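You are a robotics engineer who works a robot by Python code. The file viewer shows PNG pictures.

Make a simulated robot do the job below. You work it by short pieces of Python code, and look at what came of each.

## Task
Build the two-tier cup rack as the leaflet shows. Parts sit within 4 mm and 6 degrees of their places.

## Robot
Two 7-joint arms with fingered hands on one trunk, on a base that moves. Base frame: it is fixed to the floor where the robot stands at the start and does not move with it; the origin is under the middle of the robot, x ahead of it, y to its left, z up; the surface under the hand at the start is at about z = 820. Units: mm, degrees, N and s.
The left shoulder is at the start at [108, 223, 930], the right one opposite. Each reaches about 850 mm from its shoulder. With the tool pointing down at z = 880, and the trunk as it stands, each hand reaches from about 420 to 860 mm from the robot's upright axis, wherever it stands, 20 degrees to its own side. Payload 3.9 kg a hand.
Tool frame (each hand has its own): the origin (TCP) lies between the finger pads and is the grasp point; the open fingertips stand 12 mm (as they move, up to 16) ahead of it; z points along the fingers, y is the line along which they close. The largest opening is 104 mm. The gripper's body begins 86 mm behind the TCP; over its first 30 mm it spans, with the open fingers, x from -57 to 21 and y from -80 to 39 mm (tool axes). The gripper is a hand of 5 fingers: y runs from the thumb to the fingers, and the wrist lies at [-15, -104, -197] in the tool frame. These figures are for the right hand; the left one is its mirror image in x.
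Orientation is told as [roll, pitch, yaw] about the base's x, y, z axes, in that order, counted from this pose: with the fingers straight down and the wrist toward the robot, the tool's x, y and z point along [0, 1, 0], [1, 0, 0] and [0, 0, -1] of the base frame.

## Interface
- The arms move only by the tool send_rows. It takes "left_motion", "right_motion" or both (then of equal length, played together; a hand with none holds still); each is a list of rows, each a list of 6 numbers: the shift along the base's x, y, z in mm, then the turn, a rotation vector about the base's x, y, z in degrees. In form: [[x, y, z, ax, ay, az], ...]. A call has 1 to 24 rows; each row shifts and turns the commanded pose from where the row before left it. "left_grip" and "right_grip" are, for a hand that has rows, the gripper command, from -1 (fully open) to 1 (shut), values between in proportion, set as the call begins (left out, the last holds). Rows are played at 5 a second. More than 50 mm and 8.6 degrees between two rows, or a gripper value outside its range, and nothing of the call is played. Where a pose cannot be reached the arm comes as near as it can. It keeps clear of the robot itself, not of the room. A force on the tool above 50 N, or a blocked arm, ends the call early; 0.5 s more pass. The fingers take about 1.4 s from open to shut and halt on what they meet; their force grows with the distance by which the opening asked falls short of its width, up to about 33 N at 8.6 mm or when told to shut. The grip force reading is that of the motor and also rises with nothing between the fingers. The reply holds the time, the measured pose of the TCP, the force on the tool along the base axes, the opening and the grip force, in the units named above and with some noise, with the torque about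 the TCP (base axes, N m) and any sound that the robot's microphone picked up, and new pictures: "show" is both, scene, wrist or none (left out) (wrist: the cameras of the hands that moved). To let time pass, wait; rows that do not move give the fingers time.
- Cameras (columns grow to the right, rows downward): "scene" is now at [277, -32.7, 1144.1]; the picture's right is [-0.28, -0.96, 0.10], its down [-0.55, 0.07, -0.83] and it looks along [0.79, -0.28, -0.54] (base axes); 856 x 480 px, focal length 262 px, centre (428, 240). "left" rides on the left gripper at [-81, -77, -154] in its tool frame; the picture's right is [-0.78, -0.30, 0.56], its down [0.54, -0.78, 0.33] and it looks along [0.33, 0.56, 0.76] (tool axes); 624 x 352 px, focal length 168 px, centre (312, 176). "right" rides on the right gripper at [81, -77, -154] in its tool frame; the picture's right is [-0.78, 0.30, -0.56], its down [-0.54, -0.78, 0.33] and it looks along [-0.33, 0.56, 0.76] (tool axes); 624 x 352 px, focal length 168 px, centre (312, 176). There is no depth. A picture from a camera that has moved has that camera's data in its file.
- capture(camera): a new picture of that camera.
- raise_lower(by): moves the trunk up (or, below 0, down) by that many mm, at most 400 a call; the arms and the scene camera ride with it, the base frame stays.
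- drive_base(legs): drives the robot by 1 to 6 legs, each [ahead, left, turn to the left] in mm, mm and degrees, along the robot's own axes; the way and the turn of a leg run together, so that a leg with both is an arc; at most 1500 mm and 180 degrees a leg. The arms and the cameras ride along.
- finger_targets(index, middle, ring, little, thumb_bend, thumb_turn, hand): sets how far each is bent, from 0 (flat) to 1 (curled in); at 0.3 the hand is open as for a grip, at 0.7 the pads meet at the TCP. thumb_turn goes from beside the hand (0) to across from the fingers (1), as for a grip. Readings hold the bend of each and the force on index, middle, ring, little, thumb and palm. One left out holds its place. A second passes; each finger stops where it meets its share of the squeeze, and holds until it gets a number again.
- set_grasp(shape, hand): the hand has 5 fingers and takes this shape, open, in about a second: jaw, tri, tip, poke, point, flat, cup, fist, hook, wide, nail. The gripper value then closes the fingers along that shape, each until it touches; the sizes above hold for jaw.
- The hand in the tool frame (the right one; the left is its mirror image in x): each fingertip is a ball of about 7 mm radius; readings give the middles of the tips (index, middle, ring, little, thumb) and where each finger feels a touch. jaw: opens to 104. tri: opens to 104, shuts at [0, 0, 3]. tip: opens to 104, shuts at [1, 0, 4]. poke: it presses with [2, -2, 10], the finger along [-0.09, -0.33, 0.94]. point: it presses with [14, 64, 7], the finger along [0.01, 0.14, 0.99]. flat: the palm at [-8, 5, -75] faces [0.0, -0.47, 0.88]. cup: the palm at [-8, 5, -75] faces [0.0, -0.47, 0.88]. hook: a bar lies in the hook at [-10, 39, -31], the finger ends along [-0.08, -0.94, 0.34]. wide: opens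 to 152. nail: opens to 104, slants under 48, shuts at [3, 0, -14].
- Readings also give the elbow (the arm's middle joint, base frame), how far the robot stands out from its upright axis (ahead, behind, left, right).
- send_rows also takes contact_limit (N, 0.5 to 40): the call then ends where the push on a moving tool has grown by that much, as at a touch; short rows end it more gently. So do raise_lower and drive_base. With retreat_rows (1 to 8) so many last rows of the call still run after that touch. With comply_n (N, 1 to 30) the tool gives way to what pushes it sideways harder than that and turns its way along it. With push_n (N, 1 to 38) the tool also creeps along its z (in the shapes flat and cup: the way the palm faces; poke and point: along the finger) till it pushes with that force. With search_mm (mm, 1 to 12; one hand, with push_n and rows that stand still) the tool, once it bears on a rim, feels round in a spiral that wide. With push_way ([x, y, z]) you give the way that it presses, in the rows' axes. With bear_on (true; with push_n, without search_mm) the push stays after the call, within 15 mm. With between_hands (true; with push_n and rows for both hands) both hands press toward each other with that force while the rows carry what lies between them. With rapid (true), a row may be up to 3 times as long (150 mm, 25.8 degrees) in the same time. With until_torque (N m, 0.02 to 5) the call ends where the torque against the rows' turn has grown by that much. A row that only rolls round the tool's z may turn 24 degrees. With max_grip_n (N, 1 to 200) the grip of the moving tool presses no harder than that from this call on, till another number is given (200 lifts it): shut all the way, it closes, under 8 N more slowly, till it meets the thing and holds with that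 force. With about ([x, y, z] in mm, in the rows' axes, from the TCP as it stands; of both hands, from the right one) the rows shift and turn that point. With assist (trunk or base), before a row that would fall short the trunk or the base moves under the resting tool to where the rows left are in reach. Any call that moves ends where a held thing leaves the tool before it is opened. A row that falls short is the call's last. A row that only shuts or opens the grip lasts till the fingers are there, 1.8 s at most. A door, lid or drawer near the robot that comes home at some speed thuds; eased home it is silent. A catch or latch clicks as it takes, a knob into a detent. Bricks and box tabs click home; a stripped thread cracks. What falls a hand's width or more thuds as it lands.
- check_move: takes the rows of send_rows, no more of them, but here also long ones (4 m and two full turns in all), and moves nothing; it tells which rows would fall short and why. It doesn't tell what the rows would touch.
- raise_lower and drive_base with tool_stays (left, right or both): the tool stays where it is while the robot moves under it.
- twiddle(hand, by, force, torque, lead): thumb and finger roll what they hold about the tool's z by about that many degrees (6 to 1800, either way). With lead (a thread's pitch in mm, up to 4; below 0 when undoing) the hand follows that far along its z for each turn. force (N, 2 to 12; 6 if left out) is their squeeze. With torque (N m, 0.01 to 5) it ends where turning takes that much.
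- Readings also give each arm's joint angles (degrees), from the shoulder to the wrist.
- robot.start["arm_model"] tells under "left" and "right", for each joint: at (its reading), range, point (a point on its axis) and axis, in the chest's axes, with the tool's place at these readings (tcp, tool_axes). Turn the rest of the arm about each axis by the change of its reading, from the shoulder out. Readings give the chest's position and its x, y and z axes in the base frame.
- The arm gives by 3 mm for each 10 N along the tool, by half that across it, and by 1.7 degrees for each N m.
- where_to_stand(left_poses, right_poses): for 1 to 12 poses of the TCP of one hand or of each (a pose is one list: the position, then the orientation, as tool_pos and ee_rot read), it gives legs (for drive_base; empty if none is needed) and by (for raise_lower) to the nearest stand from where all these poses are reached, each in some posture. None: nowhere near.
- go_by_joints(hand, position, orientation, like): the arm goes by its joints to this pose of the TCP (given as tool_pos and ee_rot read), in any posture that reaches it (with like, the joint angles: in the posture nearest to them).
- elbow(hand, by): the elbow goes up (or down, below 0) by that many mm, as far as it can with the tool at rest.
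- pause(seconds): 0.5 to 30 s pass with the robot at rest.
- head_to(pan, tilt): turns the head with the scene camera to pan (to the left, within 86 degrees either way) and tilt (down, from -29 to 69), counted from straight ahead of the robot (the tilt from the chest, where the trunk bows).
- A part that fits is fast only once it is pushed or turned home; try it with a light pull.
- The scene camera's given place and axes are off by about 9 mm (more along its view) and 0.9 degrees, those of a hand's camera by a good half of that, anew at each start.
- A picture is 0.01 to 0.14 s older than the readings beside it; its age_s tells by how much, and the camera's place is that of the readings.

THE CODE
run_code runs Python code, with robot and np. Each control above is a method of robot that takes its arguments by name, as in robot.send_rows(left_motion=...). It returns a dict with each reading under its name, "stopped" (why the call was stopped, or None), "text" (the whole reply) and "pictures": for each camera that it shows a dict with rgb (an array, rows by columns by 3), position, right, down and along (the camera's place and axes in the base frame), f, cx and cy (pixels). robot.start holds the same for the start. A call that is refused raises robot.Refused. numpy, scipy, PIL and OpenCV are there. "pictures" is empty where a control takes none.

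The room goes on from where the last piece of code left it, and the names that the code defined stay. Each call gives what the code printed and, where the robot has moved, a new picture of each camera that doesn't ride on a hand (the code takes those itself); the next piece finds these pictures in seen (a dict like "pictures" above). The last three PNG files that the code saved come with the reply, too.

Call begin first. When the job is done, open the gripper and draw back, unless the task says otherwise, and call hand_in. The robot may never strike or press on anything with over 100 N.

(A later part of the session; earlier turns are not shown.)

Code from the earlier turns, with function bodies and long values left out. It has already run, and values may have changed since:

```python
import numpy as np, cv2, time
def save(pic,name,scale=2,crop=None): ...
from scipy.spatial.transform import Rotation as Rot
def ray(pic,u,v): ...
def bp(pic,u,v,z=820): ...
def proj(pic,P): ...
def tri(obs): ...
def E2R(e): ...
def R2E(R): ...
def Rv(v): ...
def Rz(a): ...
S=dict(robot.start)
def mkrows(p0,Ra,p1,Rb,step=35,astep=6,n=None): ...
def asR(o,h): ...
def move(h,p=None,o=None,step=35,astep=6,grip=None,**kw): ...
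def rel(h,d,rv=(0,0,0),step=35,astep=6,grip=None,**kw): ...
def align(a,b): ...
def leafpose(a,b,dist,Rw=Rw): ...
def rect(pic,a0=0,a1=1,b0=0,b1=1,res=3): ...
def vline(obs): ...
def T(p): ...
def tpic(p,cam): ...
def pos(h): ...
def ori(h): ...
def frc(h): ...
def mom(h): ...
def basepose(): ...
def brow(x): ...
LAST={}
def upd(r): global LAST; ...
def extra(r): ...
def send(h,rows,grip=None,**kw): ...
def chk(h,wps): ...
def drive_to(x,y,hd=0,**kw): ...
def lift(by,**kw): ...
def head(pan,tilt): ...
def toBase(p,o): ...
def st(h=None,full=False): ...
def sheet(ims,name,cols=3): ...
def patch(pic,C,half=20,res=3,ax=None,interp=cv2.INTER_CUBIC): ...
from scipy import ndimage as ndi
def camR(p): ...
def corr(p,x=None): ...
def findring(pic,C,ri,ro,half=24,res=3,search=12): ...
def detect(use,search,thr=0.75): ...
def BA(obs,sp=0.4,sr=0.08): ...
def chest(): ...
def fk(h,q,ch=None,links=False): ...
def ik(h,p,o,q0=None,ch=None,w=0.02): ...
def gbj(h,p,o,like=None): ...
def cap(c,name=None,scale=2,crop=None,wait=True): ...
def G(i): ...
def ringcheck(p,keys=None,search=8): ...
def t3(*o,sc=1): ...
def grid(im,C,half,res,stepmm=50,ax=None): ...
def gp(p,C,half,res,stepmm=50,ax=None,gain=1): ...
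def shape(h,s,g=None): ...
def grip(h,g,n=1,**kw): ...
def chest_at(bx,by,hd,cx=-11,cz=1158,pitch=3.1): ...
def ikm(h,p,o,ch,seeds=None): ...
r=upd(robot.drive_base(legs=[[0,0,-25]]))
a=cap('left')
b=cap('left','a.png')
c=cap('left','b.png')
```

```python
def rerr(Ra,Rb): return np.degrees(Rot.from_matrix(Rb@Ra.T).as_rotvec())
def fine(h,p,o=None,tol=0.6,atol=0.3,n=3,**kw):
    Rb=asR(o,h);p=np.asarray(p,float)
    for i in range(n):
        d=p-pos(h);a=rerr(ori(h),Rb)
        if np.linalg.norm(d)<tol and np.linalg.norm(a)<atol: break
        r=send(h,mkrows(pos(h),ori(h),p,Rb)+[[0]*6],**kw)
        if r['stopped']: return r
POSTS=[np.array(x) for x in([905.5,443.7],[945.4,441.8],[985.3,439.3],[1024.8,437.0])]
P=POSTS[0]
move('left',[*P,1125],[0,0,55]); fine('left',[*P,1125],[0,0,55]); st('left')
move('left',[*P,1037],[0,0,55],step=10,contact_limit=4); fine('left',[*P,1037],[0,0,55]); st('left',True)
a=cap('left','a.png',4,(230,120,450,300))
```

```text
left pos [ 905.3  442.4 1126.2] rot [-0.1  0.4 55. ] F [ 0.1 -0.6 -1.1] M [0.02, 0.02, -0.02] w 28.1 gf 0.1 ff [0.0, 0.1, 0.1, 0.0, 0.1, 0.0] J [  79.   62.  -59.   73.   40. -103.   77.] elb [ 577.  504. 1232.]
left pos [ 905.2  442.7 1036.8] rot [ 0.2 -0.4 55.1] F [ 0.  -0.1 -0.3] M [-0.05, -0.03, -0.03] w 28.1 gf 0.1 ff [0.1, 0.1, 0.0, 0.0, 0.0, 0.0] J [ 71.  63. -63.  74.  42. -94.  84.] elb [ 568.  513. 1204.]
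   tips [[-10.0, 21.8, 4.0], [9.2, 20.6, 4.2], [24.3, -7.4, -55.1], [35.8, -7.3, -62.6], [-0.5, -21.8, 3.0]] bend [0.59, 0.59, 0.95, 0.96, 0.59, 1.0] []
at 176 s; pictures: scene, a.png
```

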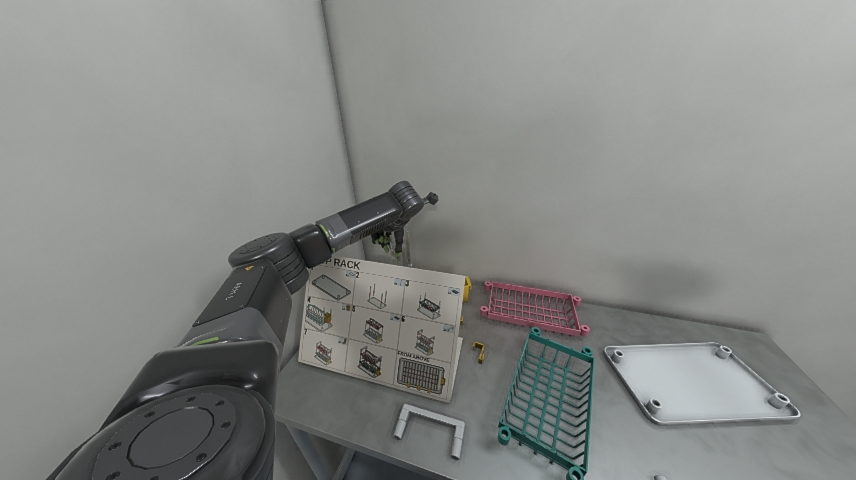

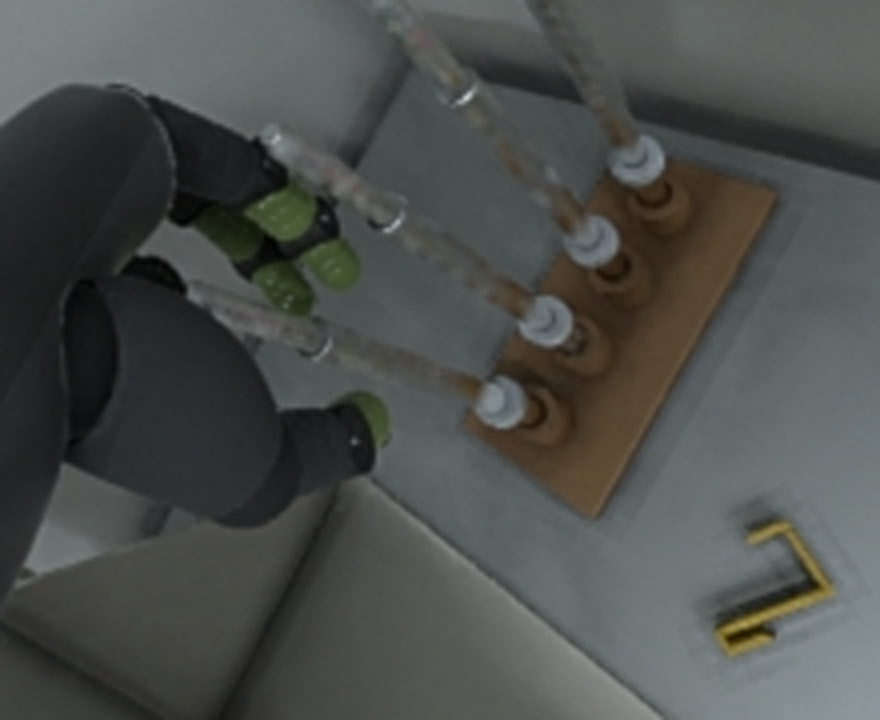

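```python
grip('left',1,max_grip_n=20); grip('left',1,3); st('left',True); print(LAST['text'])
a=cap('left','a.png',4,(230,120,450,300))
```

```text
left pos [ 905.8  442.4 1037.3] rot [ 0.3 -0.4 54.8] F [-0.3  0.4  0.2] M [0.09, 0.04, -0.03] w 3.4 gf 14.0 ff [5.9, 11.1, 0.1, 0.0, 12.3, 0.1] J [ 71.  63. -63.  74.  42. -94.  85.] elb [ 571.  510. 1205.]
   tips [[-9.0, 5.7, 2.9], [8.9, 7.0, 3.7], [24.5, -6.6, -64.7], [37.1, -7.2, -69.9], [-1.2, -10.8, 2.4]] bend [0.7, 0.7, 1.0, 1.0, 0.67, 1.0] [('left_touch', [[-3.4, 3.8, 2.9], [5.3, 4.4, 8.3], None, None, [-0.4, -5.5, 3.9]])]
time_s: 178.3
left_tool_pos: [999.4, 132.1, 1037.3]
left_ee_rot: [0.3, -0.4, 36.3]
left_force: [-0.1, 0.5, 0.2]
left_mean force: [-0.11, 0.42, 0.23]
left_moment: [0.1, 0.01, -0.03]
left_grip_width: 3.4
left_finger_force: 14.0
left_shape: tri
left_bend: [0.7, 0.7, 1.0, 1.0, 0.67, 1.0]
left_finger forces: [5.9, 11.1, 0.1, 0.0, 12.3, 0.1]
left_fingertips: [[-9.0, 5.7, 2.9], [8.9, 7.0, 3.7], [24.5, -6.6, -64.7], [37.1, -7.2, -69.9], [-1.2, -10.8, 2.4]]
left_touch: [[-3.4, 3.8, 2.9], [5.3, 4.4, 8.3], -, -, [-0.4, -5.5, 3.9]]
left_joint angles: [70.7, 63.1, -63.3, 74.2, 41.5, -94.1, 84.6]
left_elbow: [703.8, 302.7, 1204.8]
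right_tool_pos: [314.8, -505.2, 1289.8]
right_ee_rot: [0.0, -19.8, -44.0]
right_force: [0.0, -0.2, 0.1]
right_mean force: [-0.09, 0.07, 0.06]
right_moment: [0.0, 0.01, 0.0]
right_grip_width: 9.9
right_finger_force: 0.0
right_shape: jaw
right_bend: [0.66, 0.66, 0.66, 0.66, 0.66, 1.0]
right_finger forces: [0.0, 0.1, 0.0, 0.1, 0.1, 0.0]
right_fingertips: [[5.9, 12.6, 4.3], [-11.1, 12.9, 3.7], [-27.4, 12.9, -0.1], [-42.7, 15.0, -12.0], [0.0, -13.2, 3.5]]
right_joint angles: [73.8, 70.6, -29.1, 119.1, 67.9, -89.8, 37.2]
right_elbow: [-33.4, -418.9, 1234.8]
left joints allow a turn about the tool's z of: [130.0, -60.0]
trunk travel left (down, up): [-365.0, 26.0]
robot x, y, heading: [229.0, 52.6, -43.1]
stands out: [534.0, 323.0, 635.0, 605.0]
chest position: [211.0, 71.0, 1250.0]
chest axes: [[0.7276, -0.686, -0.0042], [0.686, 0.7276, -0.0005], [0.0034, -0.0026, 1.0]]
head pan, tilt: [40.1, 30.0]
at 179 s; pictures: scene, a.png
```

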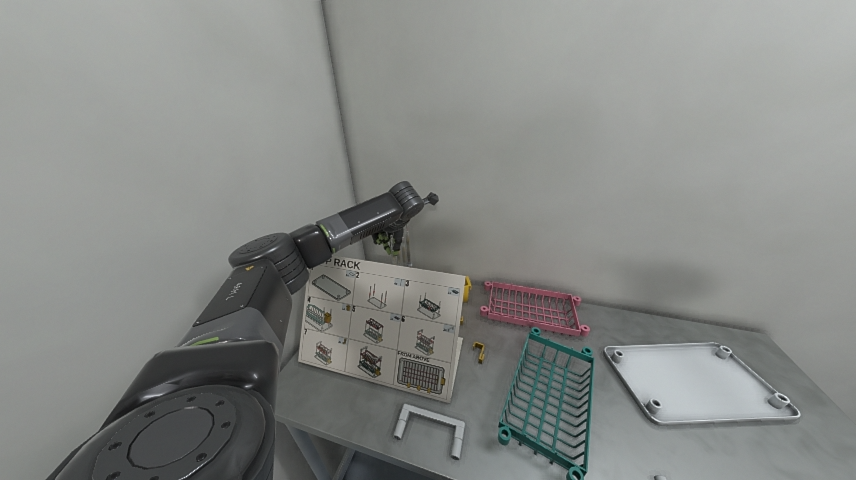

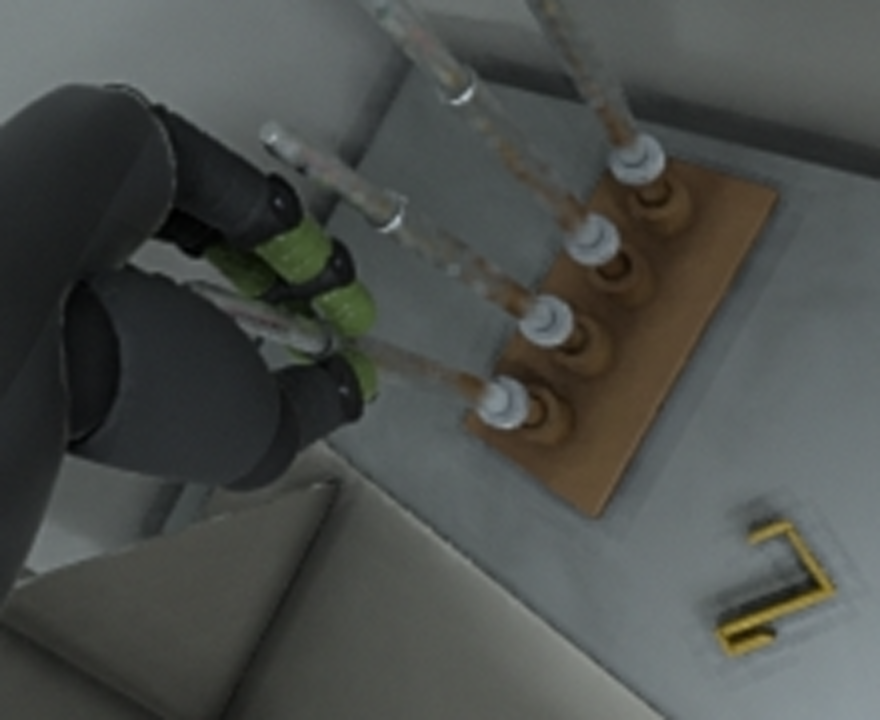

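```python
rel('left',[0,0,15],step=5,contact_limit=6); st('left')
rel('left',[0,0,65],step=8,contact_limit=6); st('left',True)
a=cap('left','a.png',4,(230,120,450,300)); print(frc('left'),S['left_mean force'])
```

```text
left pos [ 903.1  444.  1051.5] rot [ 0.2 -0.4 54.8] F [ 0.4 -0.5 -0.5] M [0.08, 0.01, 0.01] w 2.3 gf 14.5 ff [3.5, 10.9, 0.1, 0.0, 12.6, 0.1] J [ 72.  63. -63.  75.  42. -96.  84.] elb [ 571.  516. 1206.]
left pos [ 905.5  443.5 1116.8] rot [-0.1 -0.1 54.9] F [ 0.8  0.3 -0.9] M [0.01, 0.01, 0.0] w 2.8 gf 13.5 ff [4.7, 10.1, 0.0, 0.1, 11.5, 0.0] J [  79.   62.  -60.   73.   41. -102.   78.] elb [ 578.  505. 1229.]
   tips [[-8.0, 6.3, 4.5], [9.8, 7.1, 5.4], [25.7, -3.7, -66.3], [37.1, -5.1, -70.4], [0.2, -9.6, 2.0]] bend [0.7, 0.69, 1.0, 1.0, 0.67, 1.0] [('left_touch', [[-3.9, 3.3, 4.2], [6.2, 5.0, 4.0], None, None, [0.9, -5.3, 3.5]])]
[ 0.  -0.1 -0.5] [-0.06, 0.18, -0.57]
at 183 s; pictures: scene, a.png
```

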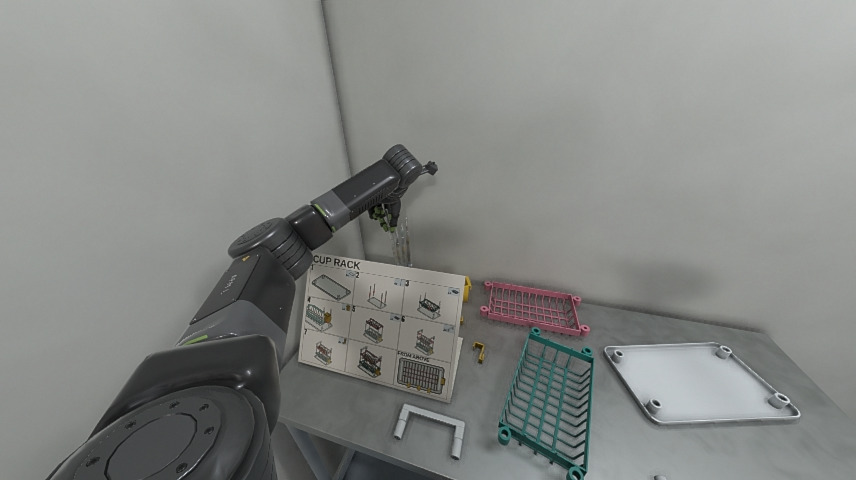

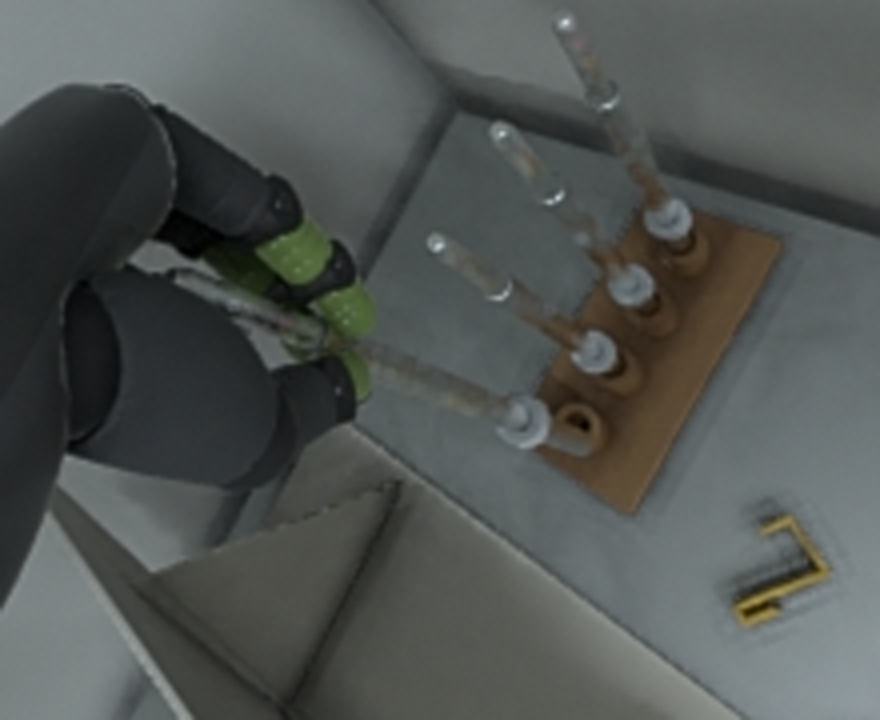

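```python
move('left',[895,440,1160],[0,0,55],step=20)
move('left',[890,130,1170],[0,0,0],step=25); st('left')
move('left',[780,50,1180],[0,0,-10],step=25); st('left')
head(0,35)
s=cap('scene','a.png',3,(150,50,550,400))
```

```text
left pos [ 890.5  129.3 1165.8] rot [ 0.1 -0.1 -0.1] F [-0.3 -0.1 -0.8] M [-0.03, 0.04, 0.0] w 0.0 gf 14.0 ff [14.5, 16.8, 0.0, 0.1, 8.8, 0.0] J [ 86.  38. -62.  77.  48. -93.  53.] elb [ 631.  380. 1246.]
left pos [ 780.    49.4 1181.3] rot [  0.    0.3 -10. ] F [-1.2 -0.1 -0.6] M [-0.0, 0.01, 0.03] w 0.0 gf 14.2 ff [14.4, 16.8, 0.0, 0.1, 8.5, 0.0] J [  86.   33.  -61.   94.   52. -102.   62.] elb [ 634.  351. 1243.]
at 192 s; pictures: scene, a.png
```

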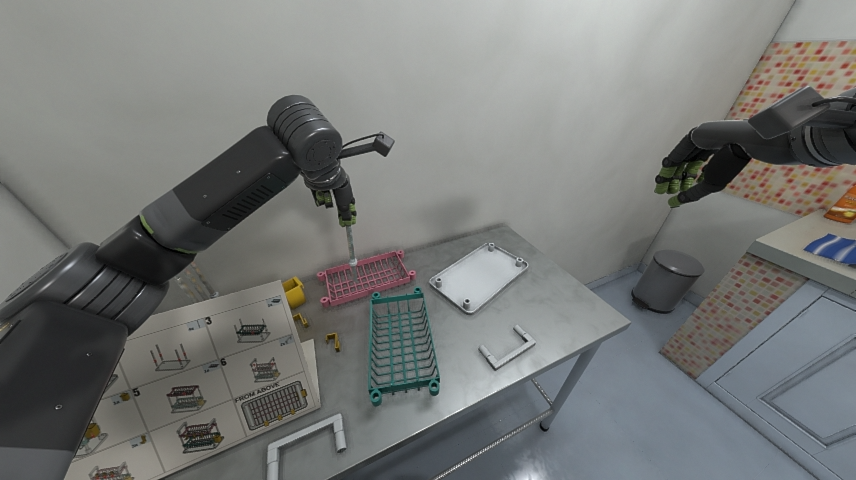

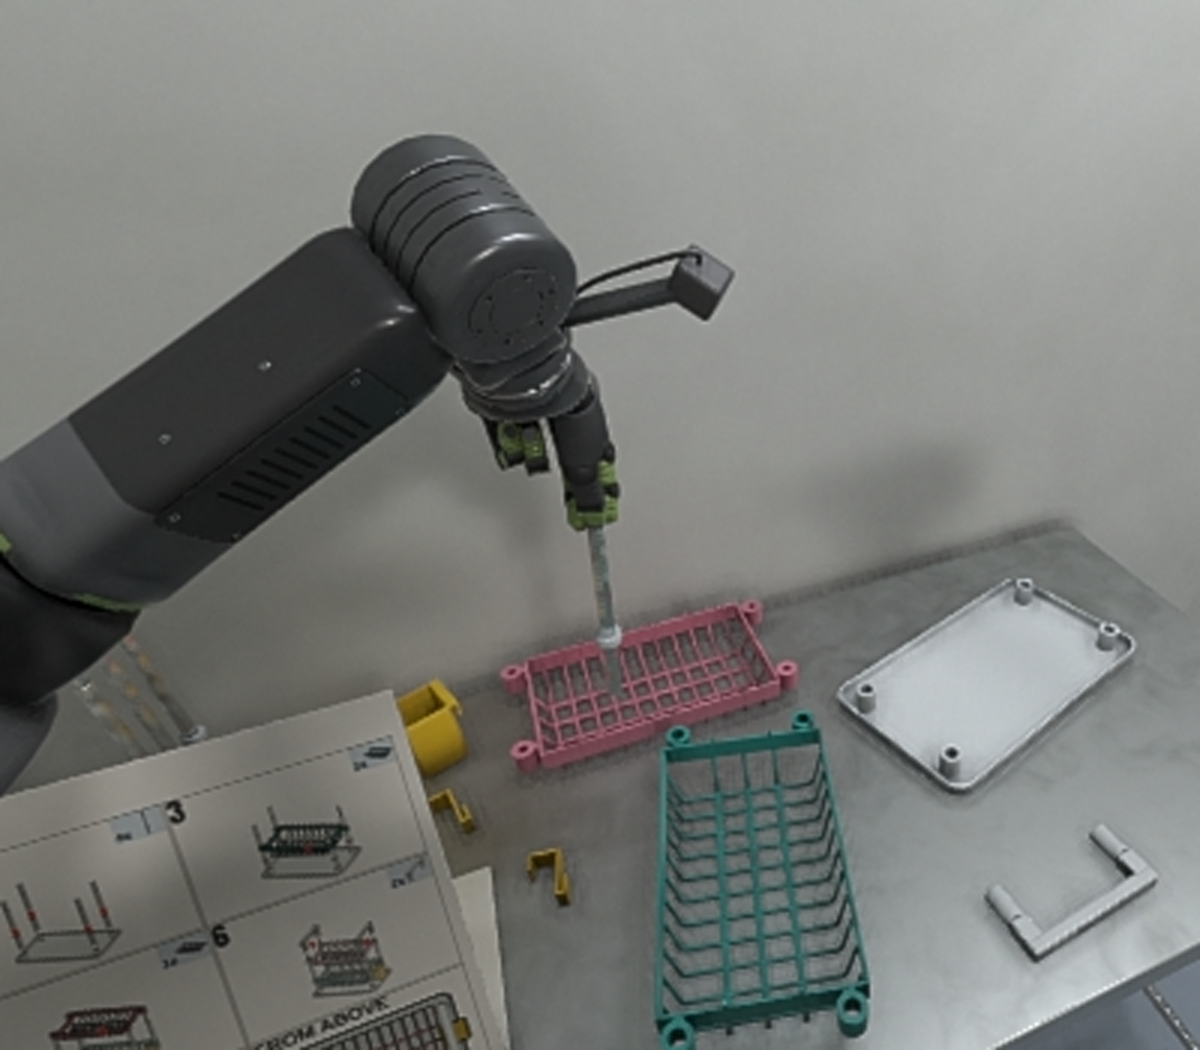

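```python
a=cap('left','a.png',4,(230,120,450,300)); st('left',True)
move('right',[700,-250,1130],[0,-30,20]); b=cap('right','b.png'); st()
```

```text
left pos [ 780.2   49.8 1181.2] rot [  0.    0.3 -10. ] F [ 0.3  0.  -1.3] M [-0.02, 0.0, 0.03] w 0.0 gf 14.6 ff [14.3, 16.6, 0.0, 0.0, 8.4, 0.0] J [  86.   33.  -61.   94.   52. -102.   62.] elb [ 634.  352. 1245.]
   tips [[-10.8, 5.0, 4.9], [8.5, -1.7, 1.4], [25.7, -3.7, -66.3], [37.1, -5.1, -70.4], [-3.8, -1.1, 0.2]] bend [0.7, 0.73, 1.0, 1.0, 0.72, 1.0] [('left_touch', [[-6.8, 9.1, -4.0], [4.3, 8.5, -4.7], None, None, [-2.0, 2.9, -0.5]])]
left pos [ 780.8   51.3 1179.9] rot [  0.    0.3 -10. ] F [ 0.3  0.1 -0.8] M [-0.01, 0.03, 0.01] w 0.0 gf 13.7 ff [14.4, 16.6, 0.1, 0.1, 8.5, 0.0] J [  86.   33.  -61.   94.   52. -103.   62.] elb [ 634.  352. 1244.]
right pos [ 700.6 -247.3 1128.9] rot [ -0.  -30.   19.9] F [-0.5 -0.6 -0.3] M [-0.02, -0.02, 0.02] w 9.9 gf 0.1 ff [0.0, 0.0, 0.0, 0.1, 0.0, 0.0] J [ 58.  38. -40.  91.  74. -50. -11.] elb [ 249. -356. 1126.]
at 196 s; pictures: scene, a.png, b.png
```

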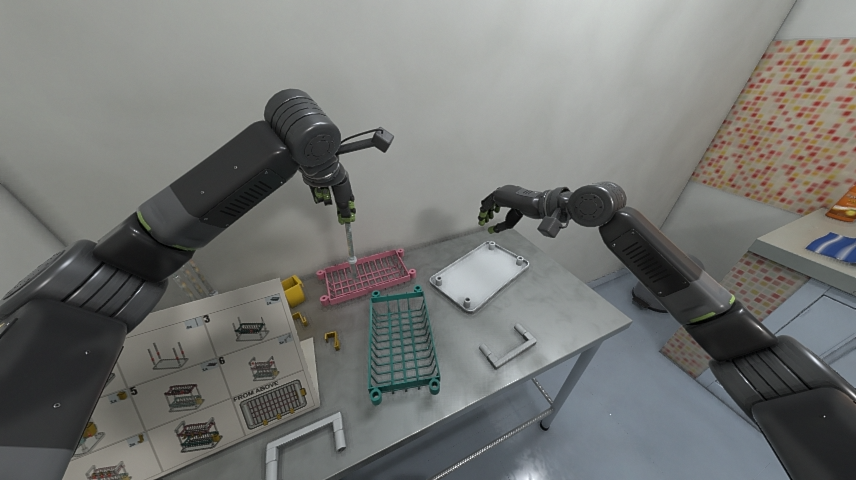

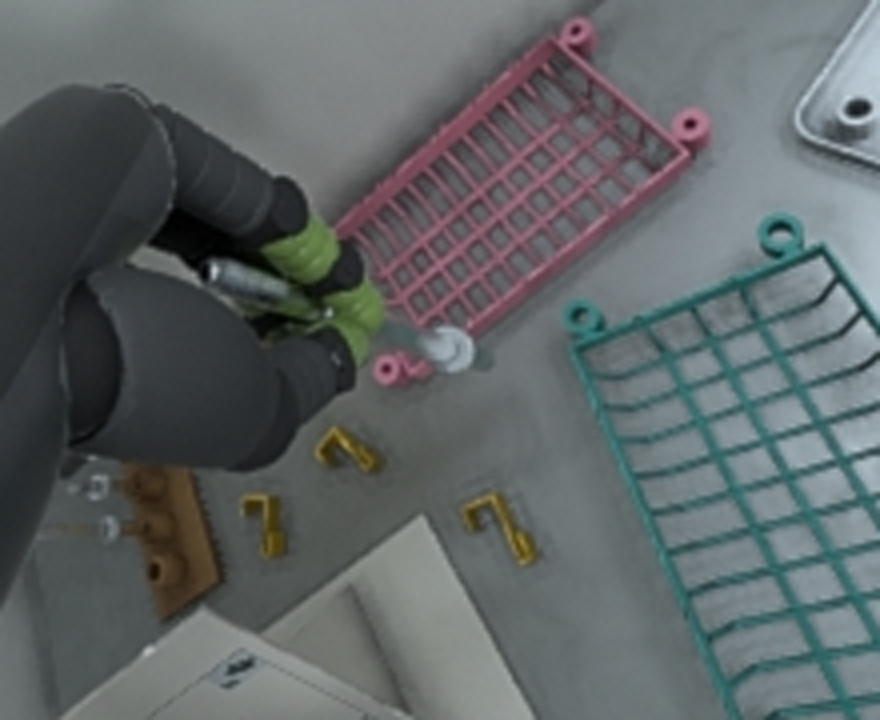

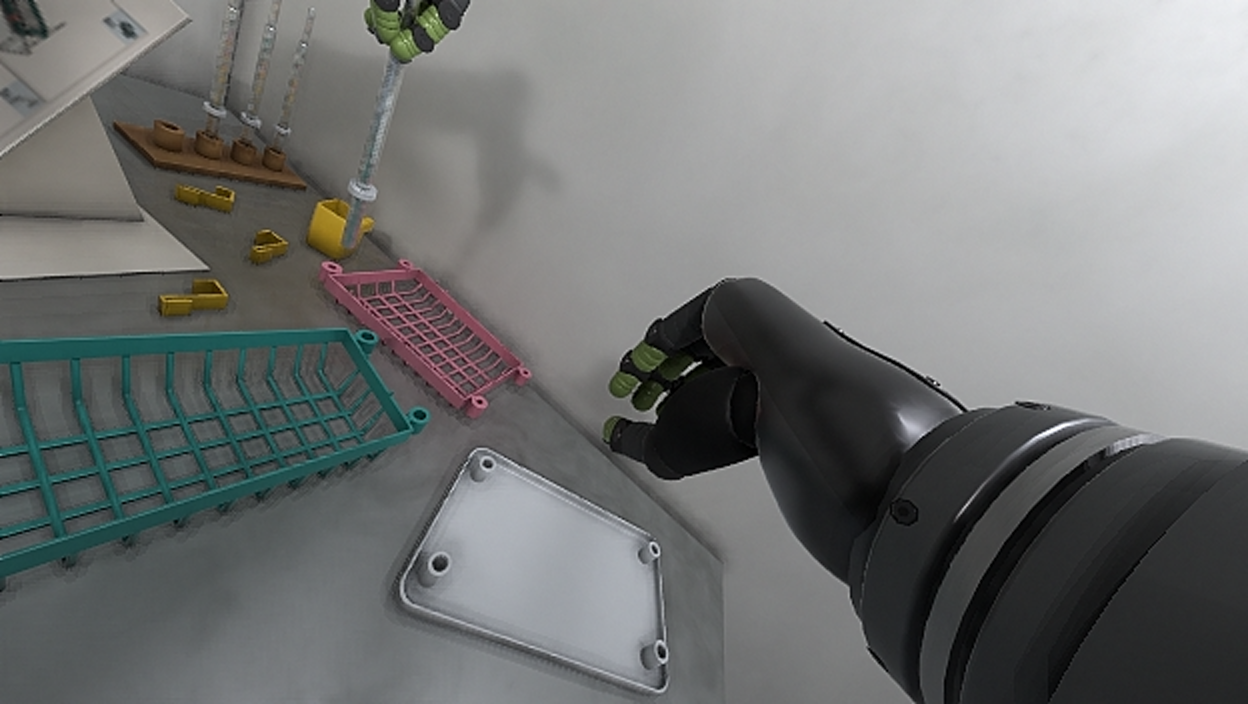

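```python
print(a['id'],b['id'])
col=t3((a['id'],230+451/4,120+349/4),(b['id'],363/2,190/2))
print('tool',ori('left').T@(col-pos('left')))
move('right',[600,-350,1200],[0,-30,0])
r=upd(robot.drive_base(legs=[[0,0,24.6]]));extra(r); st('left',True)
```

```text
60 61
[ 812.2   55.1 1052.3] [0.5 0.5]
tool [  9.2  31.  127.5]
left pos [ 758.1  294.7 1182.3] rot [-0.1  0.2 14.3] F [-0.2  0.5 -0.7] M [-0.03, -0.01, -0.04] w 0.0 gf 13.8 ff [14.2, 16.3, 0.0, 0.0, 8.1, 0.0] J [  86.   33.  -61.   94.   52. -103.   62.] elb [ 501.  509. 1240.]
   tips [[-10.8, 5.0, 4.9], [8.5, -1.7, 1.4], [25.7, -3.7, -66.3], [37.1, -5.1, -70.4], [-3.8, -1.1, 0.2]] bend [0.7, 0.73, 1.0, 1.0, 0.72, 1.0] [('left_touch', [[-6.9, 8.9, -4.2], [4.2, 8.4, -3.8], None, None, [-1.8, 2.6, -0.3]])]
at 199 s; pictures: scene
```

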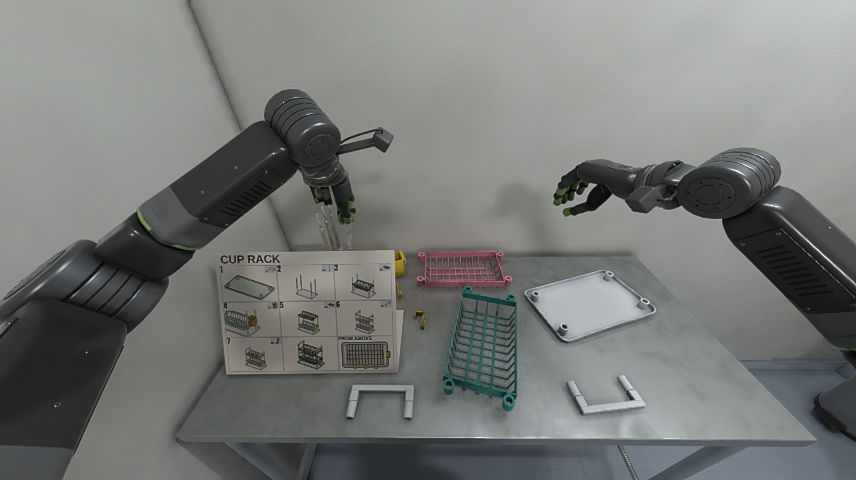

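```python
s0=cap('scene')
rel('left',[30,0,0],step=10,contact_limit=4); st('left')
move('left',[810,60,1185],[0,0,0],step=20); st('left',True)
s=cap('scene')
axl=(np.array([0,-1.,0]),np.array([-0.5,0,-0.866]))
Cl=np.array([705,415,955.])
print(s['id'])
sheet([gp(G(i),Cl,(260,190),1.6,50,axl) for i in(41,s0['id'],s['id'],16)],'a.png',2)
```

```text
left pos [ 788.2  292.9 1181.4] rot [ 0.   0.2 14.3] F [-0.9 -0.  -0.5] M [0.02, 0.03, 0.0] w 0.0 gf 13.6 ff [14.3, 16.3, 0.0, 0.0, 8.4, 0.0] J [  87.   30.  -61.   87.   50. -100.   58.] elb [ 509.  494. 1245.]
left pos [ 811.1   57.8 1183.8] rot [ 0.2 -0.2  0.1] F [-0.1  0.5  0. ] M [0.01, 0.0, 0.04] w 0.0 gf 14.2 ff [14.0, 16.4, 0.1, 0.0, 8.9, 0.0] J [ 95.  -2. -69.  57.  51. -89.  54.] elb [ 541.  309. 1282.]
   tips [[-10.8, 5.0, 4.9], [8.5, -1.7, 1.4], [25.7, -3.7, -66.3], [37.1, -5.1, -70.4], [-3.8, -1.1, 0.2]] bend [0.7, 0.73, 1.0, 1.0, 0.72, 1.0] [('left_touch', [[-7.2, 8.9, -4.8], [4.4, 7.7, -3.9], None, None, [-2.1, 3.0, 0.2]])]
63
at 205 s; pictures: scene, a.png
```

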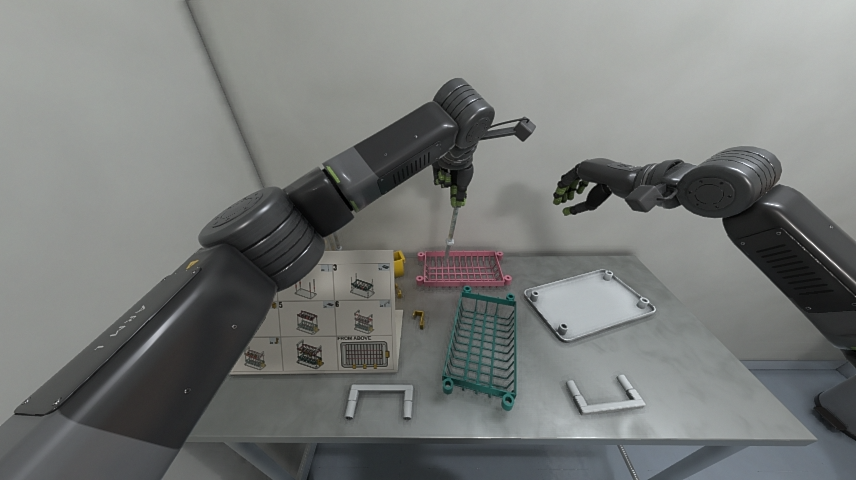

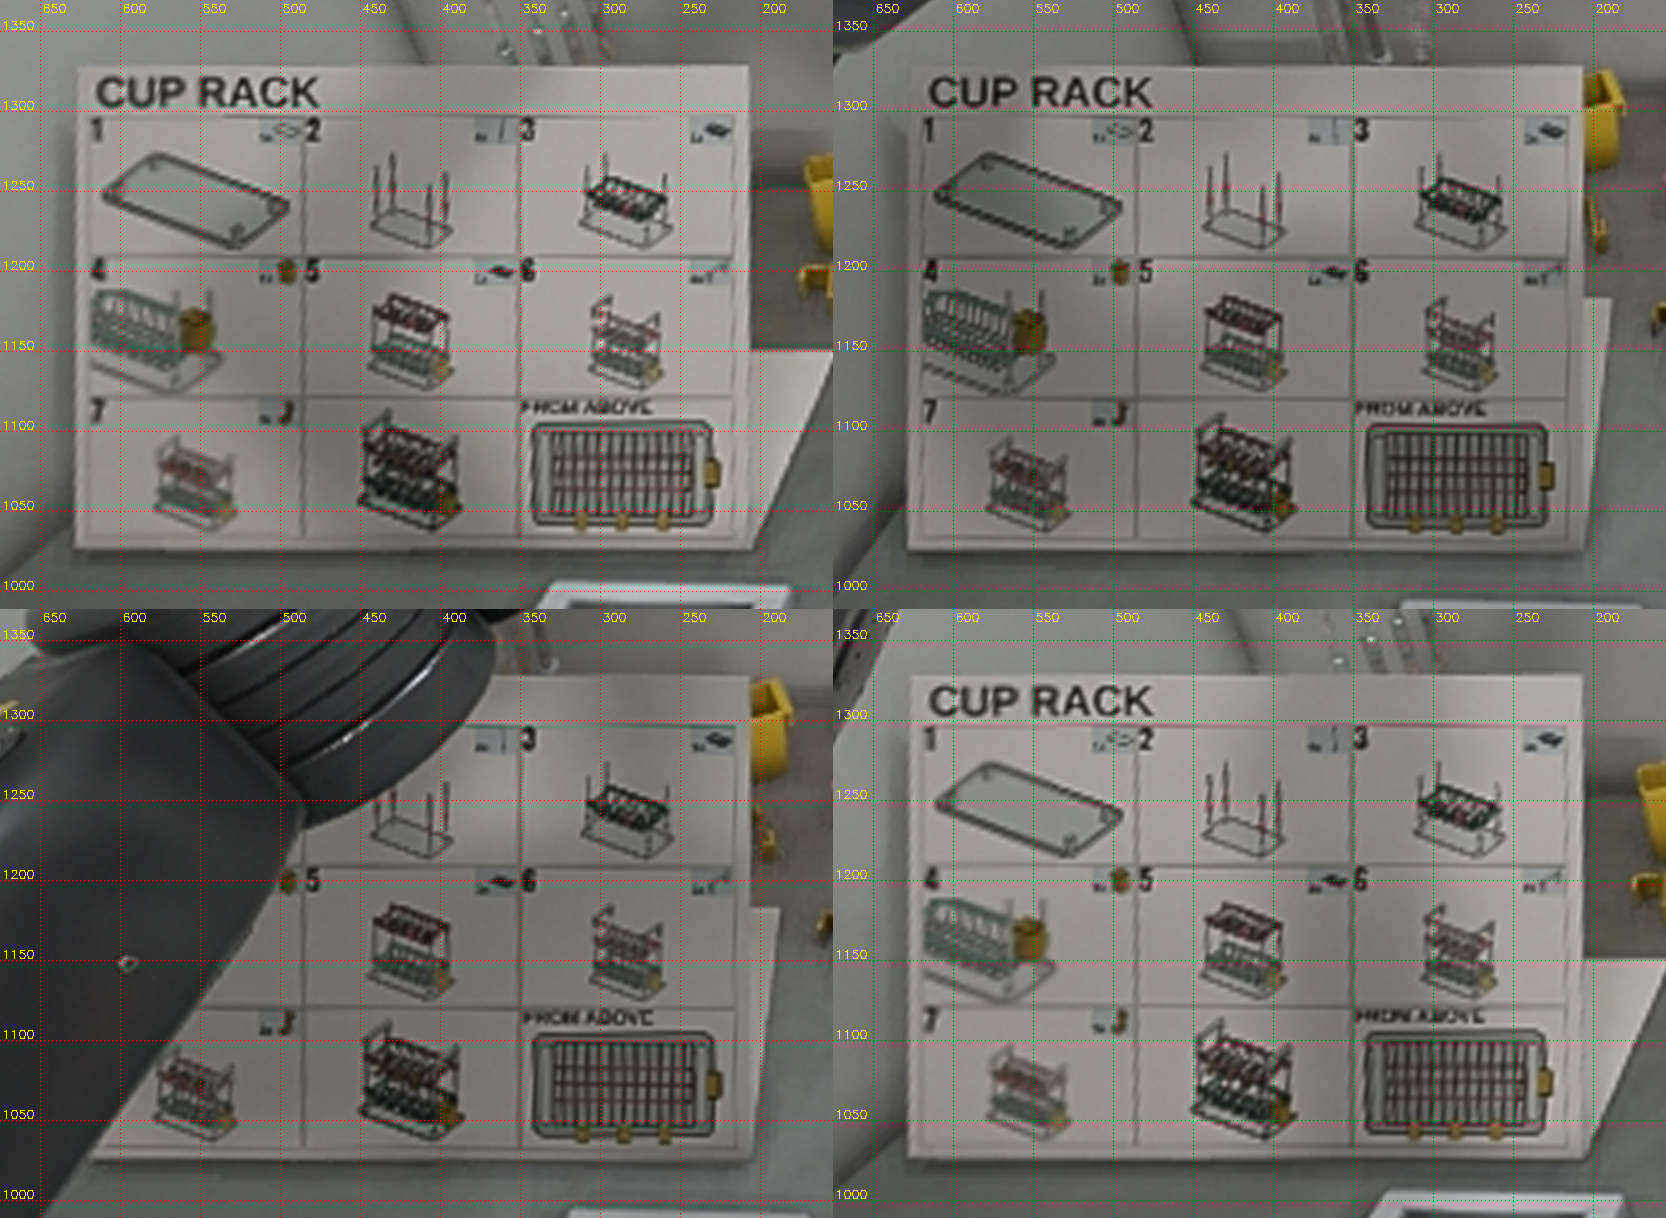

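```python
drive_to(170,-380,0); st()
move('left',[760,-250,1120],[0,0,0],step=20)
move('right',[720,-500,1020],[0,-35,10]); st()
head(10,40)
a=cap('left','a.png',4,(230,120,450,300));b=cap('right','b.png');s=cap('scene');print(a['id'],b['id'],s['id'])
```

```text
base [ 173.5 -370.9    0.6]
left pos [ 783.6 -421.6 1185.9] rot [ 0.2 -0.1  1.3] F [ 0.5 -0.  -0.5] M [-0.03, 0.01, -0.01] w 0.0 gf 13.6 ff [14.0, 16.4, 0.0, 0.0, 8.8, 0.1] J [ 95.  -2. -69.  57.  51. -89.  54.] elb [ 511. -176. 1283.]
right pos [ 738.3 -630.3 1201.4] rot [  0.1 -30.2  25.2] F [-1.1 -0.1 -0.4] M [0.02, -0.02, 0.01] w 9.9 gf 0.1 ff [0.1, 0.0, 0.0, 0.0, 0.0, 0.0] J [ 57.  58. -32. 106.  67. -55.  12.] elb [ 353. -864. 1170.]
left pos [ 761.4 -250.3 1118.6] rot [-0.1  0.2  0.2] F [-0.5  0.2  0.2] M [-0.01, -0.0, -0.03] w 0.0 gf 14.4 ff [14.0, 16.3, 0.0, 0.0, 8.7, 0.0] J [ 83.  28. -66.  88.  52. -87.  52.] elb [ 480.   -6. 1219.]
right pos [ 718.4 -499.6 1021.5] rot [ -0.  -34.9  10.3] F [ 0.4 -0.3  0.4] M [0.02, 0.02, -0.02] w 9.9 gf 0.1 ff [0.1, 0.0, 0.0, 0.0, 0.0, 0.0] J [ 30.  35. -40. 118.   0. -58.  48.] elb [ 344. -769. 1017.]
64 65 66
at 216 s; pictures: scene, a.png, b.png
```

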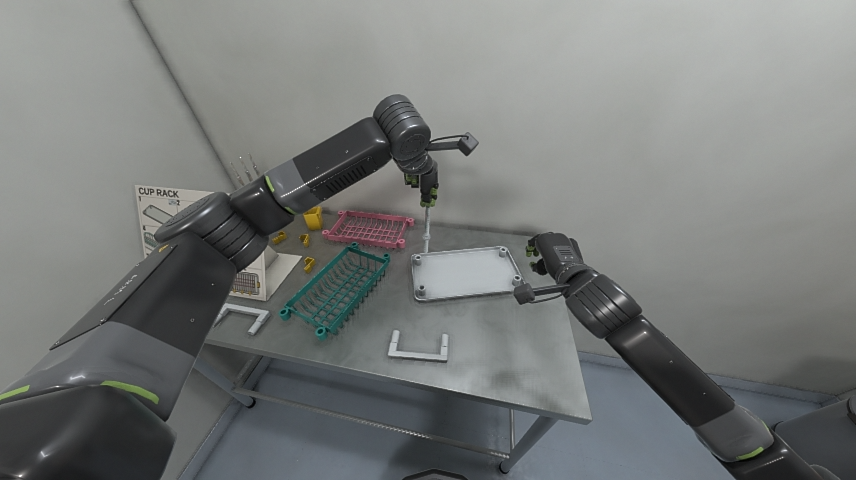

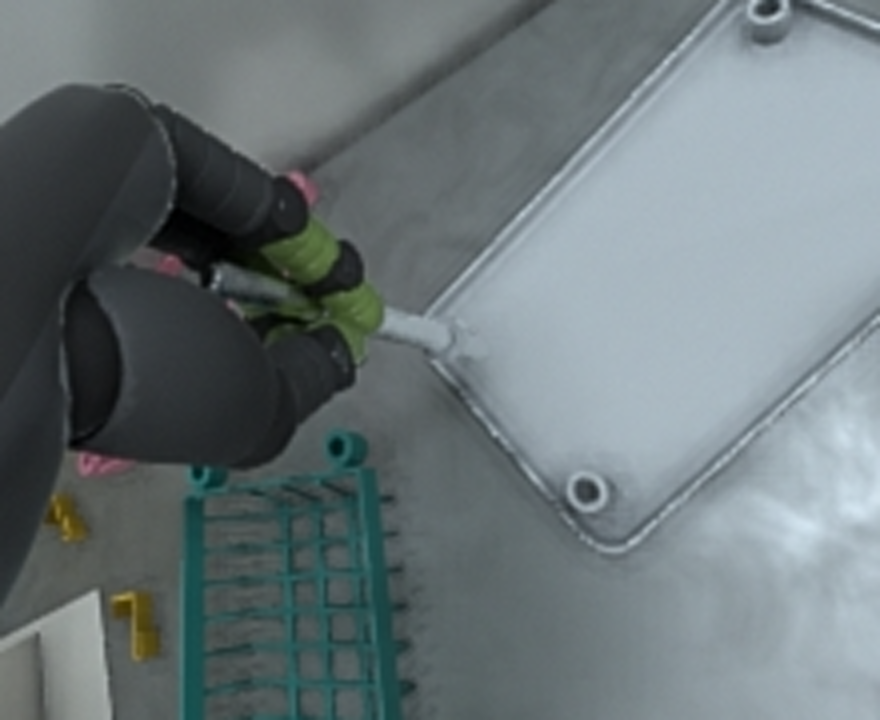

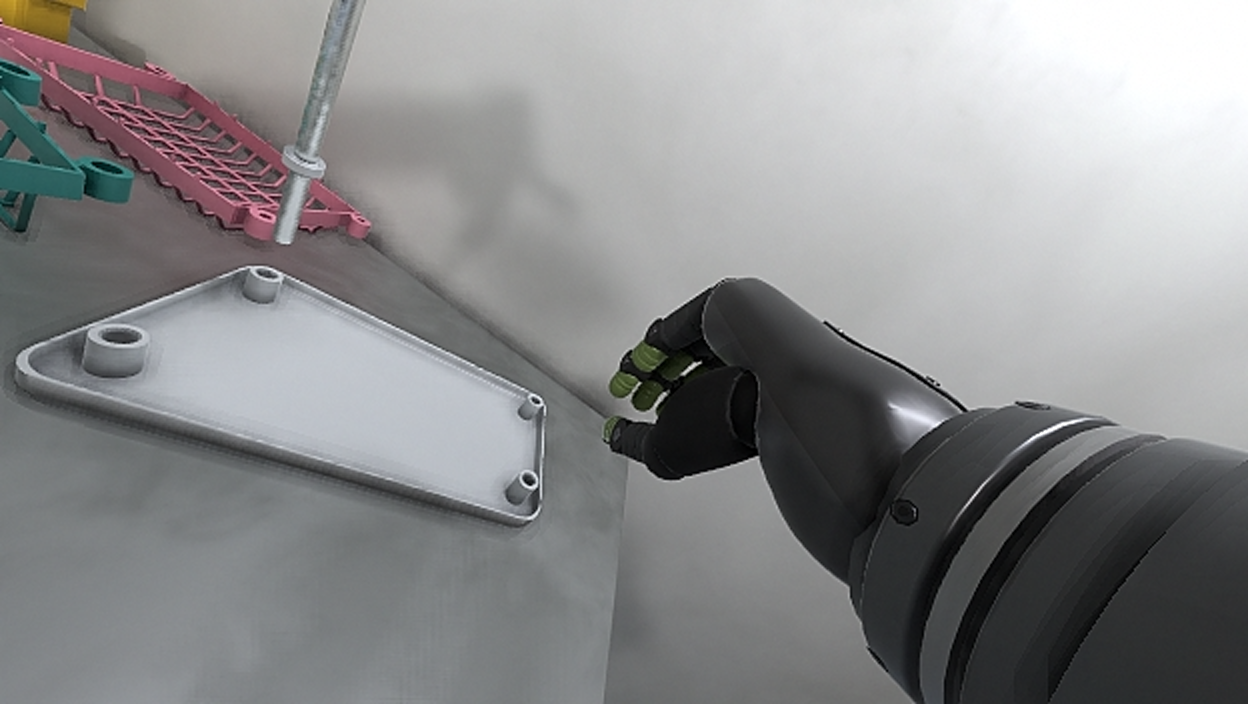

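```python
def unit(v): v=np.asarray(v,float);return v/np.linalg.norm(v)
def toW(h,p,pic=None): return pos(h)+ori(h)@np.asarray(p,float)
def strip(pic,C,d,s0,s1,hw=20,res=3):
    # d points down the post; image rows along d
    mid=C+d*(s0+s1)/2
    e1=unit(np.cross(d,mid-pic['position']))
    return patch(pic,mid,(hw,(s1-s0)/2),res,(e1,d)),e1
def fitview(pic,C,d,segs,r,search=8,res=3):
    s0=min(a for a,b in segs);s1=max(b for a,b in segs);hw=search+r+4
    im,e1=strip(pic,C,d,s0,s1,hw,res);imf=im.astype(np.float32)
    g=np.linalg.norm(cv2.Sobel(cv2.GaussianBlur(imf,(0,0),0.8),cv2.CV_32F,1,0),axis=2)/8*res
    g[cv2.dilate((im.sum(2)==0).astype(np.uint8),np.ones((9,9)))>0]=0
    g=np.sqrt(g+1)-1
    ss=s0+np.arange(im.shape[0])/res;rows=np.where(np.any([(ss>=a)&(ss<=b) for a,b in segs],0))[0][::2];t=(ss[rows]-s0)/(s1-s0)
    def score(a,b):
        u=(a*(1-t)+b*t+hw)*res
        return (ndi.map_coordinates(g,[rows,u-r*res],order=1).mean()+ndi.map_coordinates(g,[rows,u+r*res],order=1).mean())
    A=np.arange(-search,search+.01,0.5);sc=np.array([[score(a,b) for b in A] for a in A]);i,j=np.unravel_index(sc.argmax(),sc.shape)
    B=np.arange(-.6,.61,.1);sc=np.array([[score(A[i]+a,A[j]+b) for b in B] for a in B]);i2,j2=np.unravel_index(sc.argmax(),sc.shape)
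    a,b=A[i]+B[i2],A[j]+B[j2]
    Pa=C+d*s0+e1*a;Pb=C+d*s1+e1*b
    n=unit(np.cross(Pa-pic['position'],Pb-pic['position']))
    return n,n@pic['position'],(a,b,sc.max()),(s0,s1)
def fitaxis(pics,C,d,segs,r,search=8,prior=1e-3):
    pl=[fitview(p,C,d,sg,r,search) for p,sg in zip(pics,segs)]
    e1=unit(np.cross(d,[1,0.01,0.02]));e2=np.cross(d,e1);A=[];b=[]
    for n,c,info,(s0,s1) in pl:
        for s in(s0,s1):
            A.append([n@e1,n@e2,n@e1*s/100,n@e2*s/100]);b.append(c-n@(C+d*s))
    A=np.array(A);b=np.array(b);x=np.linalg.solve(A.T@A+prior*np.eye(4),A.T@b)
    print('views',[np.round(p[2],1).tolist() for p in pl],'res',np.round(A@x-b,1))
    return C+e1*x[0]+e2*x[1],unit(d+e1*x[2]/100+e2*x[3]/100)
def showpost(pics,C,d,name,s0=-150,s1=110,r=5,res=4,hw=25,marks=(0,)):
    ims=[]
    for p in pics:
        im,_=strip(p,C,d,s0,s1,hw,res);im=im.copy()
        for u in(-r,r): im[::6,int((hw+u)*res)]=(255,0,0)
        for s in np.arange(np.ceil(s0/10)*10,s1,10):
            v=int((s-s0)*res);im[v,:12]=(255,0,0);im[v,int(hw*res)-2:int(hw*res)+3]=(255,0,0);cv2.putText(im,'%d'%s,(14,v+4),0,0.4,(255,255,0),1)
        ims.append(im)
    sheet(ims,name,len(ims))
move('right',[800,-500,1040],[0,-45,60]);c=cap('right','b.png');st('right')
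C=toW('left',[9.2,31,127.5]);d=unit(C-toW('left',[-1.5,7,-3]))
views=[b,c,s]
C,d=fitaxis(views,C,d,[[(-110,-12),(12,55)]]*3,5);print(C,d*100)
C,d=fitaxis(views,C,d,[[(-110,-12),(12,55)]]*3,5,3);print(C,d*100)
showpost(views+[a],C,d,'a.png')
```

```text
right pos [ 801.1 -500.2 1039. ] rot [  0.3 -45.   59.6] F [ 0.4  0.1 -0.3] M [-0.01, 0.01, 0.0] w 9.9 gf 0.1 ff [0.0, 0.0, 0.1, 0.0, 0.0, 0.0] J [  94.   39. -127.   68.   44.   40.   51.] elb [ 457. -781. 1258.]
views [[3.1, 2.5, 10.5], [-5.4, -4.0, 6.9], [-0.7, -0.2, 6.8]] res [ 4.   3.  -2.4 -1.8 -2.3 -1.7]
[ 787.6 -243.1  989.6] [ 18.    8.1 -98. ]
views [[3.1, 3.6, 9.2], [-2.4, -1.7, 7.0], [-2.4, -1.6, 6.8]] res [ 3.5  3.3 -2.1 -2.  -2.  -1.8]
[ 787.7 -243.   989.6] [ 18.3   7.7 -98. ]
at 219 s; pictures: scene, b.png, a.png
```

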